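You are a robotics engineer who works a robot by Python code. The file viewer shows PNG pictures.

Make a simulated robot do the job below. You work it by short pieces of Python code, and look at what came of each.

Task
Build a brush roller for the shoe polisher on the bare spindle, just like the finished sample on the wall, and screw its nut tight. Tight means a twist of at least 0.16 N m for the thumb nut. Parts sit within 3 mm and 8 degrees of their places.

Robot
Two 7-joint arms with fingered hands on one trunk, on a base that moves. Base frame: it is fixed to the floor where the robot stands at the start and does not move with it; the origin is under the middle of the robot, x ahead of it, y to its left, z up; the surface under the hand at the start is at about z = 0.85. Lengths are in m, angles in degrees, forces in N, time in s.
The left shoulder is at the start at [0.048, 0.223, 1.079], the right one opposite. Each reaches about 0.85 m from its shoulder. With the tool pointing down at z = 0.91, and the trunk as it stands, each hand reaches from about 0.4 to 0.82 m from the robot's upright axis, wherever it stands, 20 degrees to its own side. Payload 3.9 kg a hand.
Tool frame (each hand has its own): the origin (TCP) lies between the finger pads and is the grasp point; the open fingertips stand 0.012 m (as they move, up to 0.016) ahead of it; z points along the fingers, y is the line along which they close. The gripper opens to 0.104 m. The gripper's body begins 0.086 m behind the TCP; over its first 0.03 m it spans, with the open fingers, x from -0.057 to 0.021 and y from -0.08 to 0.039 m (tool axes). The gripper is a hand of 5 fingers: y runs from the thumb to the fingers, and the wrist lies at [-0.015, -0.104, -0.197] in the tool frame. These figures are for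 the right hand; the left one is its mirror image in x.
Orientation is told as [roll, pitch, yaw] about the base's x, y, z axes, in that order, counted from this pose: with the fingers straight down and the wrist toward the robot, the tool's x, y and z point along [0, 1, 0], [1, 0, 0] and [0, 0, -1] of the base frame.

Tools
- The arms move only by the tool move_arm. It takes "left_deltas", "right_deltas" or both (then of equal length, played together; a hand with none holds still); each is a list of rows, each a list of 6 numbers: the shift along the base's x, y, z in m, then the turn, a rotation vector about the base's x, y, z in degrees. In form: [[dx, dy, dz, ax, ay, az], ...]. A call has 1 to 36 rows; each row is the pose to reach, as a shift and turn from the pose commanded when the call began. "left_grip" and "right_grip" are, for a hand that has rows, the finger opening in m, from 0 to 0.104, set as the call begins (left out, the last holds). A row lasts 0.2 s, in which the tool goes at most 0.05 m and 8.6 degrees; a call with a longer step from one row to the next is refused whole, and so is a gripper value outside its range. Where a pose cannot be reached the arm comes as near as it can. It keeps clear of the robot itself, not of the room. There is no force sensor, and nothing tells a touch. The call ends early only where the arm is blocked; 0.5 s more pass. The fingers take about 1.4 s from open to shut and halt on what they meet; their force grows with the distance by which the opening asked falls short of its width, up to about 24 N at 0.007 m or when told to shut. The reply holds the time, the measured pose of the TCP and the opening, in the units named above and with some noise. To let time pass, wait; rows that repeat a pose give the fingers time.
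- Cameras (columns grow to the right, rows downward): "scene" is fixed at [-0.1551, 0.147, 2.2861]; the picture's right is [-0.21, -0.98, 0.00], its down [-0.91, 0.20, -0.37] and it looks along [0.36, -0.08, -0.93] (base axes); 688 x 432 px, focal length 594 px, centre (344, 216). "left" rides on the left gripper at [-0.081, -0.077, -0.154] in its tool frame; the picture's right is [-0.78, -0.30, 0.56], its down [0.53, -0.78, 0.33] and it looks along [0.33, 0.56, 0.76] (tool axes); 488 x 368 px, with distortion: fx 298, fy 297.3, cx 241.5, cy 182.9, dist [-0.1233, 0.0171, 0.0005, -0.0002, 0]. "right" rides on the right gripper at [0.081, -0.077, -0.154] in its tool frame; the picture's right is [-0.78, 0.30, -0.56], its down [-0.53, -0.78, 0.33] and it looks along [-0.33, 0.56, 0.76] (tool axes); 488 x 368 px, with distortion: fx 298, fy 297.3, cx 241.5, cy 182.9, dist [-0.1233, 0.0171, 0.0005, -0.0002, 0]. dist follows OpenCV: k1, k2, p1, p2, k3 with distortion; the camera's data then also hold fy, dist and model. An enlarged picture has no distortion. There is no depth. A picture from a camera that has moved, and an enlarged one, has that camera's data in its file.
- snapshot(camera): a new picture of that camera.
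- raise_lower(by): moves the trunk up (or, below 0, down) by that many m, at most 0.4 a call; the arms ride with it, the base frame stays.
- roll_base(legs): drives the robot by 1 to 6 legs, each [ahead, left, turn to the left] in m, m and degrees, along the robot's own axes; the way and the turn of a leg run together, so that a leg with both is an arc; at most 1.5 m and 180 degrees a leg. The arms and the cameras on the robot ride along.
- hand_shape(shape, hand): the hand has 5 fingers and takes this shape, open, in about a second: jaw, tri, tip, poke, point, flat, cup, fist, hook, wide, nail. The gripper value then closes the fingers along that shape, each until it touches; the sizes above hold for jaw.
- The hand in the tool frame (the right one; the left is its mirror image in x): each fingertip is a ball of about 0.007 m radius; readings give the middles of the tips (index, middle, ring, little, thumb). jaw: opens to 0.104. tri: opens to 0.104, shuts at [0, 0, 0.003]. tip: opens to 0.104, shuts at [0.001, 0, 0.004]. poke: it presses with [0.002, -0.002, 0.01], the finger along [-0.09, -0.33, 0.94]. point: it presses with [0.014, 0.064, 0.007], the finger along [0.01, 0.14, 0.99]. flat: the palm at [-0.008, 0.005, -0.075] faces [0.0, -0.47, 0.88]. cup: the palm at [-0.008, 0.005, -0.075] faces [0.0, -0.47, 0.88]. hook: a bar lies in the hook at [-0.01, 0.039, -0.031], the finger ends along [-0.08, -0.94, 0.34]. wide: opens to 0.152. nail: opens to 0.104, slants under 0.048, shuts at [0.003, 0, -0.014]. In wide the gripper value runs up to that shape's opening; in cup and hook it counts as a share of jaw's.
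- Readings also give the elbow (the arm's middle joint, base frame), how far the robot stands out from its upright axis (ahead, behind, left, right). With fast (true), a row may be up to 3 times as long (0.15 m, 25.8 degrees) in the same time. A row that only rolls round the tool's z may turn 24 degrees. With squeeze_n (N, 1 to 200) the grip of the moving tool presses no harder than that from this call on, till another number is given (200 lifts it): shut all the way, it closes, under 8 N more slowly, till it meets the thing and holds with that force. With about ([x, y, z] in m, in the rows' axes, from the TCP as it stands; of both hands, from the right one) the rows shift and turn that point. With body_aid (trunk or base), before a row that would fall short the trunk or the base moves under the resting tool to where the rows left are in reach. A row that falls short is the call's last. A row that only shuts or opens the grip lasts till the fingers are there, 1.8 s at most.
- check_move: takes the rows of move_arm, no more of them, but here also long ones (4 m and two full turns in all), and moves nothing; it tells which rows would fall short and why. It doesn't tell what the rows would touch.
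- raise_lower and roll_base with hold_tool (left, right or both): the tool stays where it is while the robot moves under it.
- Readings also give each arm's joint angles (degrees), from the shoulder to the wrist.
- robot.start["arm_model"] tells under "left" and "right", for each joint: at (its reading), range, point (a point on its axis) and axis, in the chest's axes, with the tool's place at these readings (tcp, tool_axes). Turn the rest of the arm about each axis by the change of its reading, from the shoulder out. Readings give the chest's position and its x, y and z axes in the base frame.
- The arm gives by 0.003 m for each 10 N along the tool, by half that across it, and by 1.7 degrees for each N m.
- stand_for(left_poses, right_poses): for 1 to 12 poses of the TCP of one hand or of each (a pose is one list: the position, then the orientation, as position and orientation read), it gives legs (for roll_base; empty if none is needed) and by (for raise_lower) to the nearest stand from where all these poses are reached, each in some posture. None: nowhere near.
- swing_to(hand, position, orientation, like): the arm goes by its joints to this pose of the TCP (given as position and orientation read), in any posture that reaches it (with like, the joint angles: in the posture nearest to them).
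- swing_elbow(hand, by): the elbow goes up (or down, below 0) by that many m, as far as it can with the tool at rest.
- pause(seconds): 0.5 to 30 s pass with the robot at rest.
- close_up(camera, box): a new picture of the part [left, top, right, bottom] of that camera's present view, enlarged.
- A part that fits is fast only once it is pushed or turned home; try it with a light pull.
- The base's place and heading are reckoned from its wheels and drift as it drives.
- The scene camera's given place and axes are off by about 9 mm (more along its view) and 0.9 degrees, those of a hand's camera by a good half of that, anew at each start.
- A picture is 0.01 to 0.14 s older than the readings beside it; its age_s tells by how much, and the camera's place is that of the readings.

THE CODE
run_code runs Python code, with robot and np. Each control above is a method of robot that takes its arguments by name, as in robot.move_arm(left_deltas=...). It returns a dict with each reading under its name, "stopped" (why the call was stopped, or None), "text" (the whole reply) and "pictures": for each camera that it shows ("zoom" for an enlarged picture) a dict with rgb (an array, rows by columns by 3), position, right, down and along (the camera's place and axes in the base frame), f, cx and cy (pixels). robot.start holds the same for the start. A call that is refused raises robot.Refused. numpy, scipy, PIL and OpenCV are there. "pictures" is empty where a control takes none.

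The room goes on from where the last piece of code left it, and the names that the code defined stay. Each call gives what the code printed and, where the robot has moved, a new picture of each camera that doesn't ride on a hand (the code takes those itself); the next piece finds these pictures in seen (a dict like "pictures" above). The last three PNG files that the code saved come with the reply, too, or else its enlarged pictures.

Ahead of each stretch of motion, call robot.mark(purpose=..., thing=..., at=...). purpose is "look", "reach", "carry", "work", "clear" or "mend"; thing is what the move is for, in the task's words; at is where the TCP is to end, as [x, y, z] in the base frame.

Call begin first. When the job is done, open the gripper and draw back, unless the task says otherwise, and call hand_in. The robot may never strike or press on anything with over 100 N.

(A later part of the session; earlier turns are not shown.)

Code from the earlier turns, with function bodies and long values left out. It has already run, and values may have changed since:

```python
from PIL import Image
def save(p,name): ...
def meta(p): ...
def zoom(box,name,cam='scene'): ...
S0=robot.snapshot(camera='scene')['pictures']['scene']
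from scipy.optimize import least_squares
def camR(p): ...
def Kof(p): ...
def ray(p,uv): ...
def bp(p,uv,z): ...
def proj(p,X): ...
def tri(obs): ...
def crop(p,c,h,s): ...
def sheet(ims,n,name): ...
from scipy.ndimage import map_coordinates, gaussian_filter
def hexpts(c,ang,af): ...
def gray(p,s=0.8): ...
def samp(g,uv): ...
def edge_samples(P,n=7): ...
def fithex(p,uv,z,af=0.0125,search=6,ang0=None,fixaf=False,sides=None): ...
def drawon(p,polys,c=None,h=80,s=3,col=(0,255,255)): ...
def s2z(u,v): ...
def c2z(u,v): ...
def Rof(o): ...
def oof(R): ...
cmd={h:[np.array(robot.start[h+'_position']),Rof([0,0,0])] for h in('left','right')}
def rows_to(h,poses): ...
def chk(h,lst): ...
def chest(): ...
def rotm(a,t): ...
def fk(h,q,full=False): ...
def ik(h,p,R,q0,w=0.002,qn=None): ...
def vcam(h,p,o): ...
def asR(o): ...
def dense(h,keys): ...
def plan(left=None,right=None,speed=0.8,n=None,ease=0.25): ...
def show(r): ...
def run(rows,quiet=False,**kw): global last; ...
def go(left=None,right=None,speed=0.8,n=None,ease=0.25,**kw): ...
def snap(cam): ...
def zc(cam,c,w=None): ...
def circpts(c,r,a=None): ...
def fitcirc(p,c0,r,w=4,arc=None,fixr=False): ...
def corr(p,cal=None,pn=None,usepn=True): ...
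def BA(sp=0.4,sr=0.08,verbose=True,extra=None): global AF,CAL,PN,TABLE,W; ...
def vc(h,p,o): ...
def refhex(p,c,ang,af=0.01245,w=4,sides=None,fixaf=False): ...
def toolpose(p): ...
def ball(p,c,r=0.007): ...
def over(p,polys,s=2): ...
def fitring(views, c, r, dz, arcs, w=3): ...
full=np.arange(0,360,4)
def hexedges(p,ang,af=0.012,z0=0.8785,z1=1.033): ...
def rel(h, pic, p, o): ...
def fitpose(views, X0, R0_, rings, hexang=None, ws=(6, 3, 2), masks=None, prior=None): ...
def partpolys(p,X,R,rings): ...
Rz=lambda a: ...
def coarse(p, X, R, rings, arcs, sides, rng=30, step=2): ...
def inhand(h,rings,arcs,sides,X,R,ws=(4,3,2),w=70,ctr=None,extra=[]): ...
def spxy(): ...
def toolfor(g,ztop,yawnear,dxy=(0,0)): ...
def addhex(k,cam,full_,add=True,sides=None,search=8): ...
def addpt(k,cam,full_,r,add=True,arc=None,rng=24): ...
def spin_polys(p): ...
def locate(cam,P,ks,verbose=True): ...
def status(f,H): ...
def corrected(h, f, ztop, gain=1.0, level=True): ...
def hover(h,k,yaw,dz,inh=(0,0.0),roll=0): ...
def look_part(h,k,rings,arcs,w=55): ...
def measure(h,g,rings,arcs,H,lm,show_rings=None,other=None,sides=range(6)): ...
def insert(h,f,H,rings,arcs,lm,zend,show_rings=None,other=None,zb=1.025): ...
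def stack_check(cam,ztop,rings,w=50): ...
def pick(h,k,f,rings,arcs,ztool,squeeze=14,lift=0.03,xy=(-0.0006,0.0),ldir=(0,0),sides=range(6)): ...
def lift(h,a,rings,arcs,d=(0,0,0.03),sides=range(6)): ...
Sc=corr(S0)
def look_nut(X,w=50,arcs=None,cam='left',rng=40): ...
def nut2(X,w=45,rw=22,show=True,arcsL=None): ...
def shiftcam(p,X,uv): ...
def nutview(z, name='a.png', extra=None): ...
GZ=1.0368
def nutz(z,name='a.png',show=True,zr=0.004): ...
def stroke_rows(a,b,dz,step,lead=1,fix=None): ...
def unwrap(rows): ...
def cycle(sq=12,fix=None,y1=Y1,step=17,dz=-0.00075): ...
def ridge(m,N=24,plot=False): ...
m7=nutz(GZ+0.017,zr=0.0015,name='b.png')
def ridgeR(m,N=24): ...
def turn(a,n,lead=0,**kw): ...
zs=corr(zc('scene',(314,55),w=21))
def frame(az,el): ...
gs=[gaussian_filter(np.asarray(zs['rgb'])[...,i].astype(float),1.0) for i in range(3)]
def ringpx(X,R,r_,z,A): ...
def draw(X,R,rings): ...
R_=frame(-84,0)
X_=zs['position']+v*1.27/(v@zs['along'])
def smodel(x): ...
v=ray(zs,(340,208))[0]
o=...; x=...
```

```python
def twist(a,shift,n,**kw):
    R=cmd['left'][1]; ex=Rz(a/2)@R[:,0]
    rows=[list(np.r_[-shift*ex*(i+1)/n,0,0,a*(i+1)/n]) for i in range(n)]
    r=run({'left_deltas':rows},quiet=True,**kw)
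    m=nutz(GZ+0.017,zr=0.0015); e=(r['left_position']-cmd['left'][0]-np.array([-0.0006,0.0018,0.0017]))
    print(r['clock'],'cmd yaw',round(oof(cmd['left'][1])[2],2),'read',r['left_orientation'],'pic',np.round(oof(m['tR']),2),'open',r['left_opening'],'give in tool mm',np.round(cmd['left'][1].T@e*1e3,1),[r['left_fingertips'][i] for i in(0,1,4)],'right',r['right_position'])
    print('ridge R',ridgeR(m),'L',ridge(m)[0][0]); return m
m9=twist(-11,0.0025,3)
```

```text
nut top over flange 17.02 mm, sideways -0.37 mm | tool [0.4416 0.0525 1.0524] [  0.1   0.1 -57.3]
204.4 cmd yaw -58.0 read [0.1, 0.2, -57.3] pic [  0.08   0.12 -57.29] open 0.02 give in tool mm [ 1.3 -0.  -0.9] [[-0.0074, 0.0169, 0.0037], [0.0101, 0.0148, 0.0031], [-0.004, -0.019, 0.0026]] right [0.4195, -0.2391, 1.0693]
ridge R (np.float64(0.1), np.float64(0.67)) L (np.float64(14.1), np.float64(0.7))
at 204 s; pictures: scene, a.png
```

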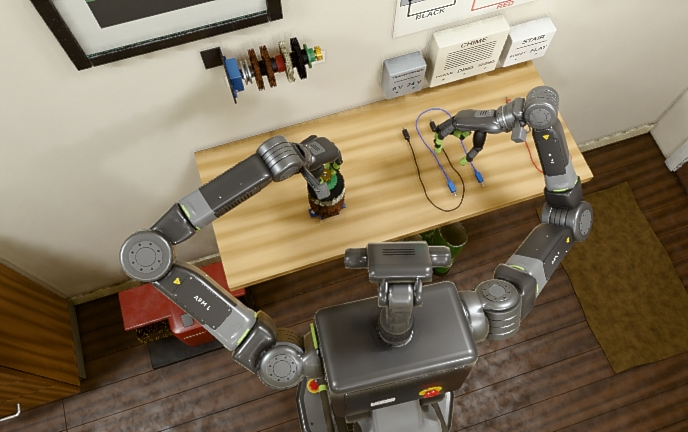

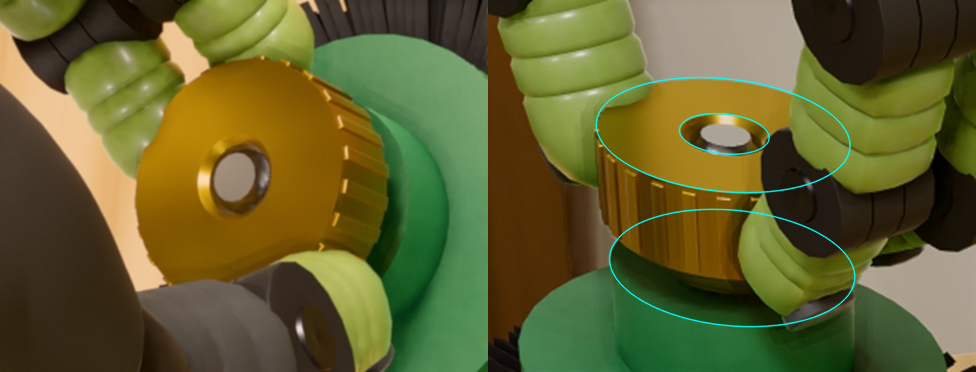

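```python
def twist(a,shift,n,hold=1,**kw):
    R=cmd['left'][1]; ex=Rz(a/2)@R[:,0]
    rows=[list(np.r_[-shift*ex*min(1,(i+1)/n),0,0,a*min(1,(i+1)/n)]) for i in range(n+hold)]
    r=run({'left_deltas':rows},quiet=True,**kw)
    m=nutz(GZ+0.017,zr=0.0015); e=(r['left_position']-cmd['left'][0]-np.array([-0.0006,0.0018,0.0017]))
    print(r['clock'],'cmd yaw',round(oof(cmd['left'][1])[2],2),'read',r['left_orientation'],'pic',np.round(oof(m['tR']),2),'open',r['left_opening'],'give in tool mm',np.round(cmd['left'][1].T@e*1e3,1),[r['left_fingertips'][i] for i in(0,1,4)],'right',r['right_position'])
    print('ridge R',ridgeR(m),'L',ridge(m)[0][0]); return m
m10=twist(-10,0.001,3,hold=2)
```

```text
nut top over flange 17.13 mm, sideways -0.02 mm | tool [0.4454 0.0476 1.0531] [  0.1  -0.3 -67.8]
205.8 cmd yaw -68.0 read [0.2, -0.3, -67.8] pic [  0.15  -0.34 -67.76] open 0.0102 give in tool mm [5.9 4.5 0.1] [[-0.0082, 0.013, 0.0045], [0.0083, 0.0098, 0.0012], [0.0125, 0.0021, -0.0051]] right [0.4199, -0.2408, 1.0701]
ridge R (np.float64(12.5), np.float64(0.62)) L (np.float64(14.3), np.float64(0.7))
at 206 s; pictures: scene, a.png
```

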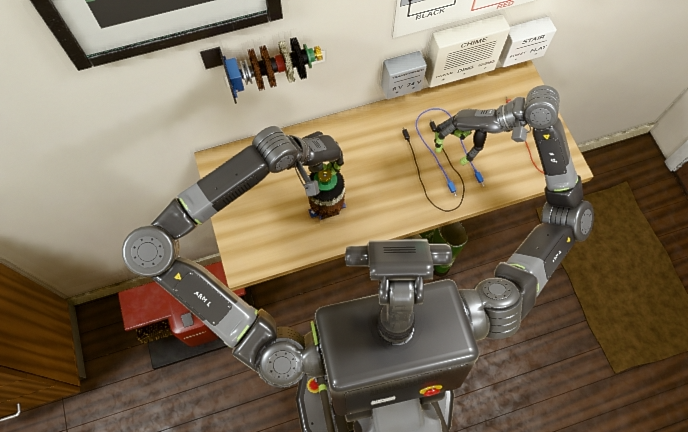

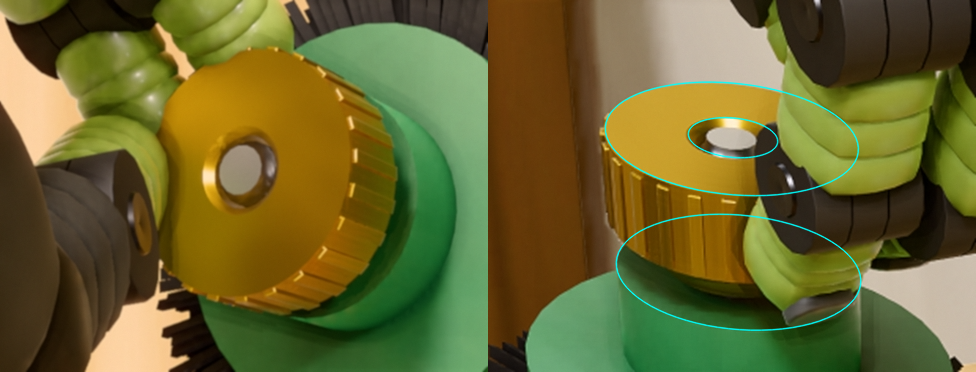

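```python
robot.mark(purpose='clear',thing='thumb nut: let go and draw back',at=[0.44,0.052,1.085])
r=run({'left_deltas':[[0.001,-0.001,0.003,0,0,0],[0.002,-0.002,0.010,0,0,0],[0.002,-0.002,0.020,0,0,0],[0.002,0.0,0.03,0,0,0]]},left_grip=0.06); print(r['left_fingertips'])
m11=nutz(GZ+0.017,zr=0.0015,name='b.png'); print('ridge R',ridgeR(m11),'L',ridge(m11)[0][0])
Pr=snap('right'); pr=corr(zc('right',proj(corr(Pr),np.r_[spxy(),0.96]),w=90)); Image.fromarray(over(pr,[],2)).save('a.png')
```

```text
left [0.4396, 0.0503, 1.0827] [-0.1, 0.2, -68.0] open 0.0604 err mm [-1.   1.5  1.9] q [127.3, 39.5, -91.2, 103.3, 117.9, -64.7, -1.8]
right [0.4188, -0.2392, 1.0686] [28.0, -9.0, 47.9] open 0.0465 err mm [-1.2  0.8 -1.4] q [65.5, 52.4, -13.0, 101.7, -69.3, 97.9, -172.2]
t 207.1 stopped None base [-0.0022, 0.0004, -0.1] chest [0.0102, -0.0021, 1.0841]
[[-0.0087, 0.0364, 0.0035], [0.0084, 0.0371, 0.004], [0.025, -0.0071, -0.0553], [0.0365, -0.0091, -0.0623], [0.0001, -0.0386, 0.0033]]
nut top over flange 16.95 mm, sideways -0.29 mm | tool [0.44   0.0502 1.0799] [ -0.1   0.1 -68. ]
ridge R (np.float64(14.0), np.float64(0.68)) L (np.float64(14.2), np.float64(0.71))
at 207 s; pictures: scene, b.png, a.png
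```

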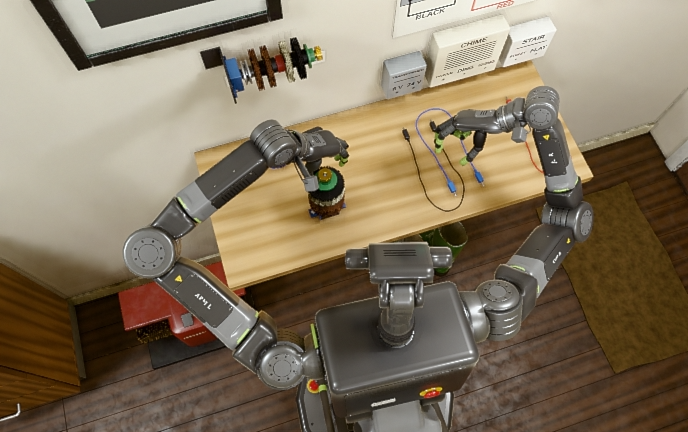

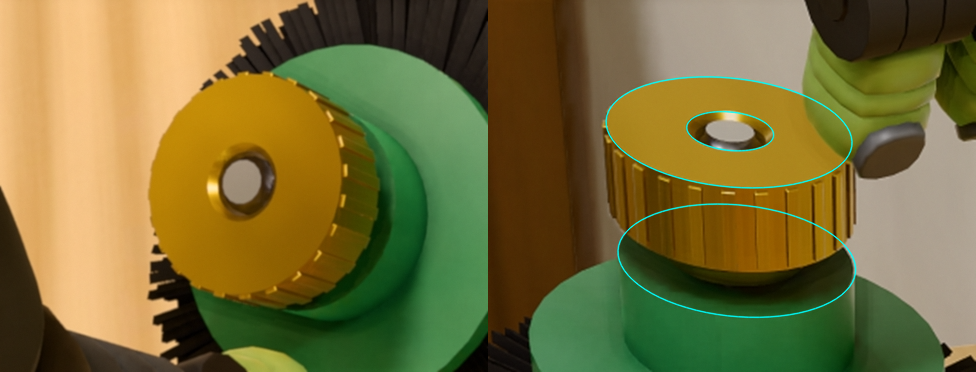

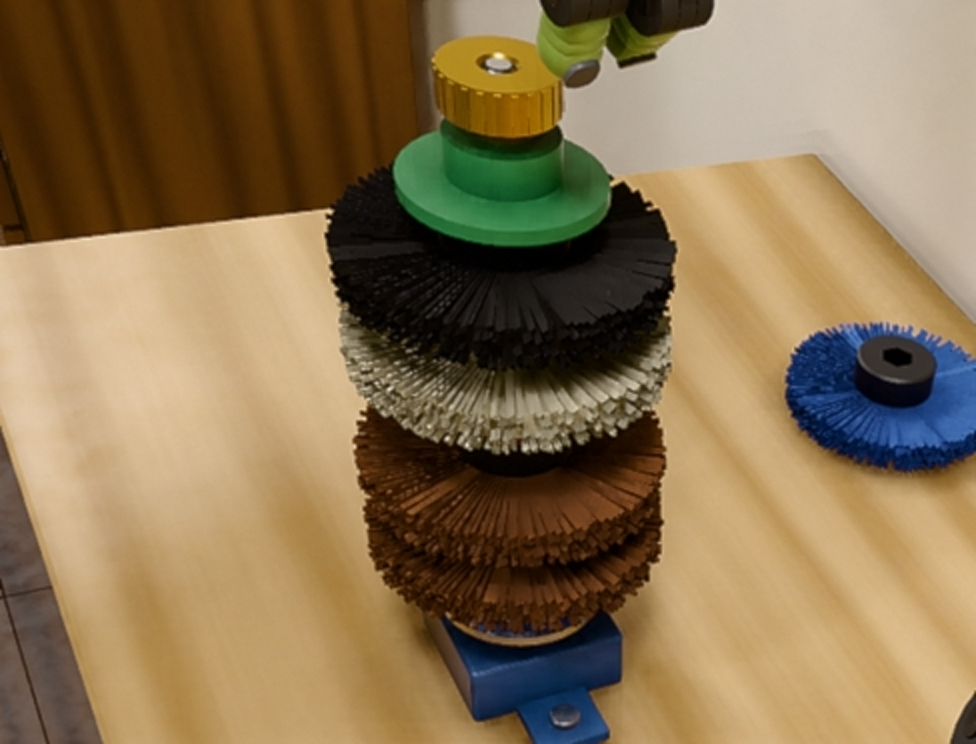

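```python
XS=x[:3]*1e-3; RS=frame(x[3],0)
zp=corr(zc('scene',proj(Sc,XS-0.150*RS[:,2]),w=21)); zr=corr(zc('scene',proj(Sc,XS-0.076*RS[:,2]),w=21))
def sring(p,r_,z,A=full): return proj(p,XS+circpts([0,0,z],r_,A)@RS.T)
def scan(p,r_,z0,A,f=sring,rng=0.0025):
    gs=[gaussian_filter(np.asarray(p['rgb'])[...,i].astype(float),1.0) for i in range(3)]; zz=z0+np.arange(-rng,rng,0.00005); sc=[]
    for z in zz:
        P=f(p,r_,z,A); T=f(p,r_,z,A+0.5)-P; T/=np.linalg.norm(T,axis=1,keepdims=True); nr=np.c_[T[:,1],-T[:,0]]
        sc.append(np.sqrt(np.sqrt(sum((samp(g,P+nr)-samp(g,P-nr))**2 for g in gs))).mean())
    sc=np.array(sc); pk=[i for i in range(1,len(sc)-1) if sc[i]>sc[i-1] and sc[i]>=sc[i+1]]; pk.sort(key=lambda i:-sc[i])
    return [(round(zz[i]*1e3,2),round(sc[i],1)) for i in pk[:3]]
d=RS.T@(zp['position']-XS); a0=np.degrees(np.arctan2(d[1],d[0])); near=a0+np.arange(-70,71,3.)
for nm,p,r_,z in (('red top',zr,0.019,-0.068),('red bottom',zr,0.019,-0.084),('pulley flange top',zp,0.026,-0.144),('pulley bottom',zp,0.026,-0.158)): print(nm,z*1e3,scan(p,r_,z,near))
sheet([over(zp,[sring(zp,0.026,-0.144),sring(zp,0.026,-0.158),sring(zp,0.014,-0.136)],1),over(zr,[sring(zr,0.019,-0.068),sring(zr,0.019,-0.084)],1)],2,'a.png')
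# mine, from the right camera
Pr=snap('right'); pm=m11['pr']; off=pm['position']-corr(pm['raw'])['position']
pb=corr(zc('right',proj(corr(Pr),np.r_[spxy(),0.88]),w=22)); pb=dict(pb,position=pb['position']+off)
def mring(p,r_,z,A=full): return proj(p,circpts([*spxy(),GZ+z],r_,A))
print('mine pulley bottom',scan(pb,0.026,-0.158,-104+np.arange(-50,51,3.),mring))
sheet([over(pb,[mring(pb,0.026,-0.158)],2)],1,'b.png')
```

```text
red top -68.0 [(np.float64(-65.95), np.float64(8.3)), (np.float64(-68.45), np.float64(6.6)), (np.float64(-67.4), np.float64(1.4))]
red bottom -84.0 [(np.float64(-84.5), np.float64(8.3)), (np.float64(-85.75), np.float64(5.4)), (np.float64(-81.9), np.float64(1.4))]
pulley flange top -144.0 [(np.float64(-144.9), np.float64(7.8)), (np.float64(-142.05), np.float64(2.5)), (np.float64(-143.4), np.float64(2.0))]
pulley bottom -158.0 [(np.float64(-159.0), np.float64(7.3)), (np.float64(-155.95), np.float64(6.8)), (np.float64(-158.3), np.float64(1.5))]
mine pulley bottom [(np.float64(-156.9), np.float64(12.6)), (np.float64(-159.15), np.float64(2.2)), (np.float64(-159.3), np.float64(2.2))]
at 207 s; pictures: a.png, b.png
```

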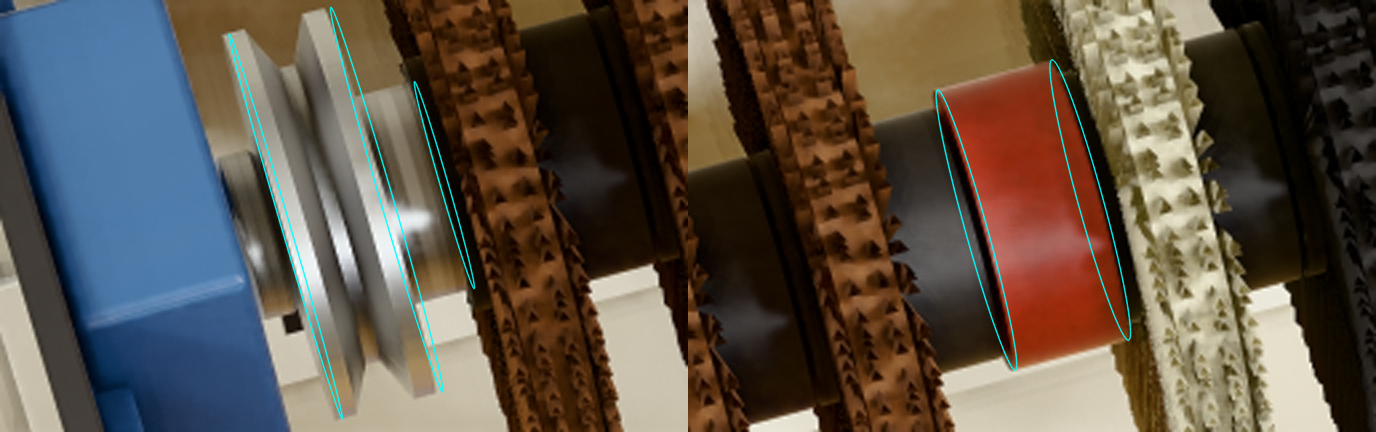

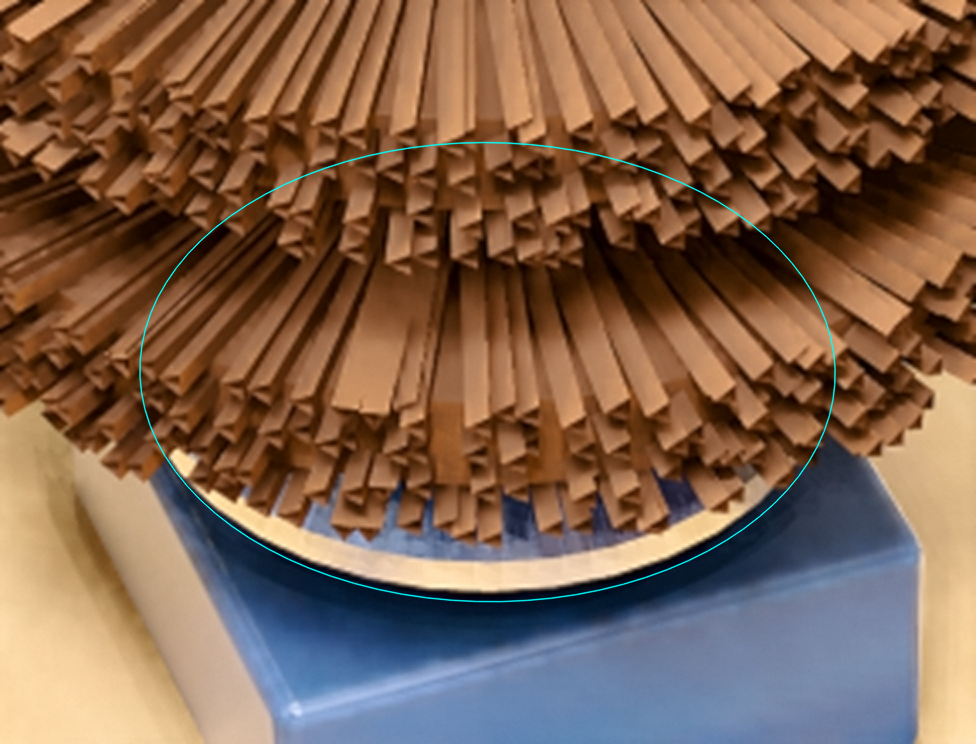

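```python
robot.mark(purpose='clear',thing='finished brush roller: draw back',at=[0.42,0.25,1.12])
rows=plan(left=[(cmd['left'][0]+[0,0.03,0.025],[0,0,-66]),([0.42,0.25,1.12],[0,0,-55])],speed=0.8)
t=robot.check_move(**rows)['text']; print(t[:40])
if 'every row' in t: r=run(rows,left_grip=0.097)
m12=nutz(GZ+0.017,zr=0.0015,show=False); print(ridgeR(m12))
Pl=snap('left'); Pr=snap('right'); Se=snap('scene')
a=corr(zc('left',proj(corr(Pl),np.r_[spxy(),0.97]),w=85)); b=corr(zc('right',proj(corr(Pr),np.r_[spxy(),0.96]),w=90))
sheet([a,b,zc('scene',(270,62),w=65)],3,'a.png')
sheet([crop(S0,(470,150),110,3),crop(Se,(470,150),110,3)],2,'b.png')
h=addhex('blue','scene',Se,add=False)
```

```text
every row is in reach
left fingertips at
left [0.4205, 0.2514, 1.1217] [-0.1, 0.2, -54.9] open 0.0966 err mm [0.5 1.4 1.7] q [134.2, 65.9, -90.2, 103.4, 121.3, -81.9, -9.9]
right [0.4202, -0.2387, 1.0699] [27.9, -8.8, 47.9] open 0.0465 err mm [ 0.2  1.3 -0.1] q [65.4, 52.3, -13.1, 101.6, -69.4, 97.9, -172.4]
t 209.7 stopped None base [-0.0022, 0.0003, -0.1] chest [0.009, -0.0001, 1.0839]
nut top over flange 15.57 mm, sideways 0.04 mm | tool [0.4201 0.2497 1.1213] [ -0.3   0.1 -54.9]
(np.float64(13.7), np.float64(0.66))
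blue scene [-0.07  0.02 -0.  ] 5.0 12.41 0.04
at 210 s; pictures: scene, b.png
```

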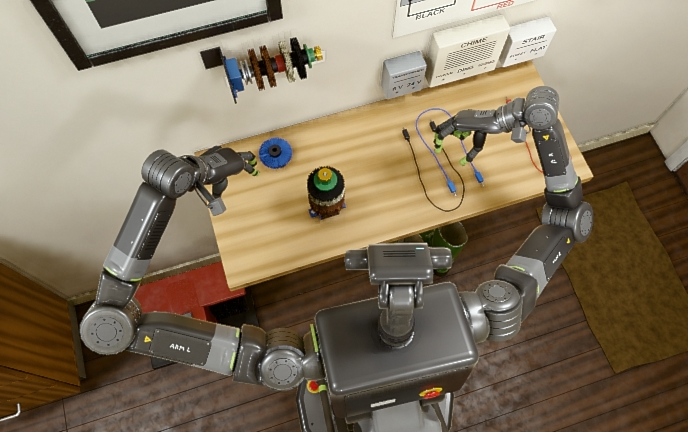

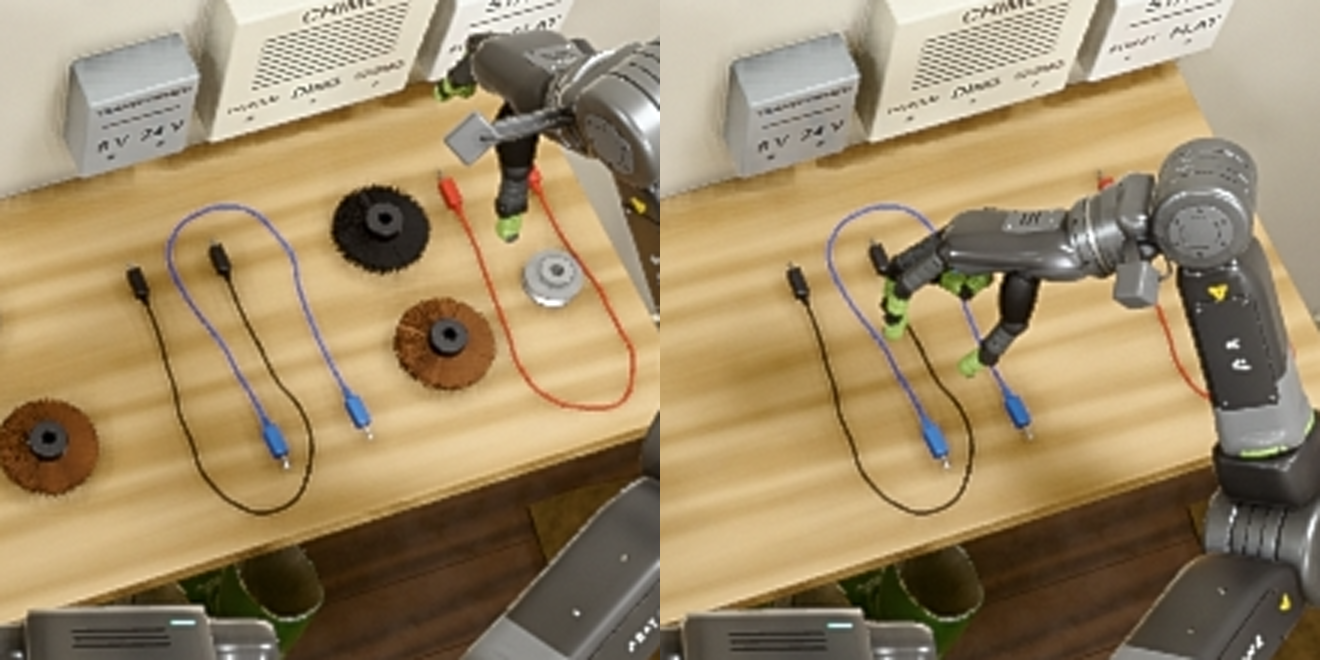

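```python
m12=nutz(GZ+0.017,zr=0.003,name='f1.png'); print(ridgeR(m12))
sheet([a,b],2,'f2.png')
```

```text
nut top over flange 15.57 mm, sideways 0.04 mm | tool [0.4201 0.2497 1.1213] [ -0.3   0.1 -54.9]
(np.float64(13.7), np.float64(0.66))
at 210 s; pictures: f1.png, f2.png
```

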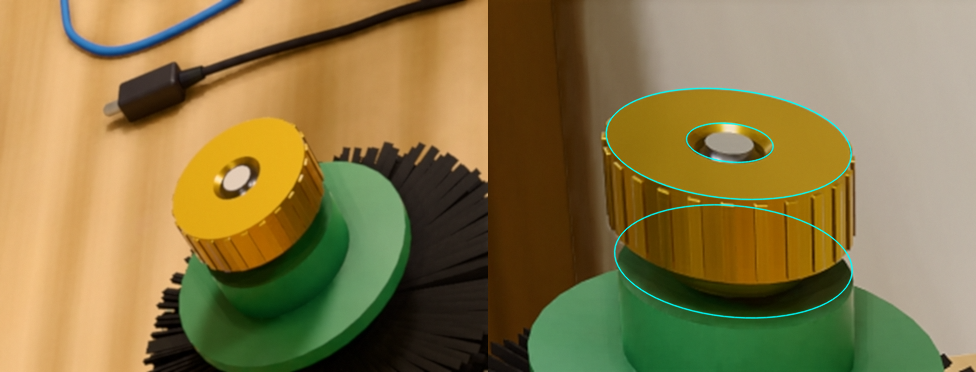

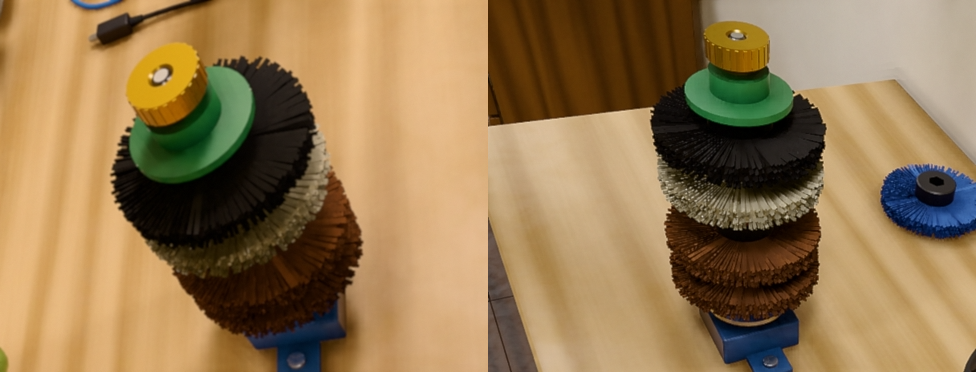

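Request:
hand_in()

```text
Handed in.
```

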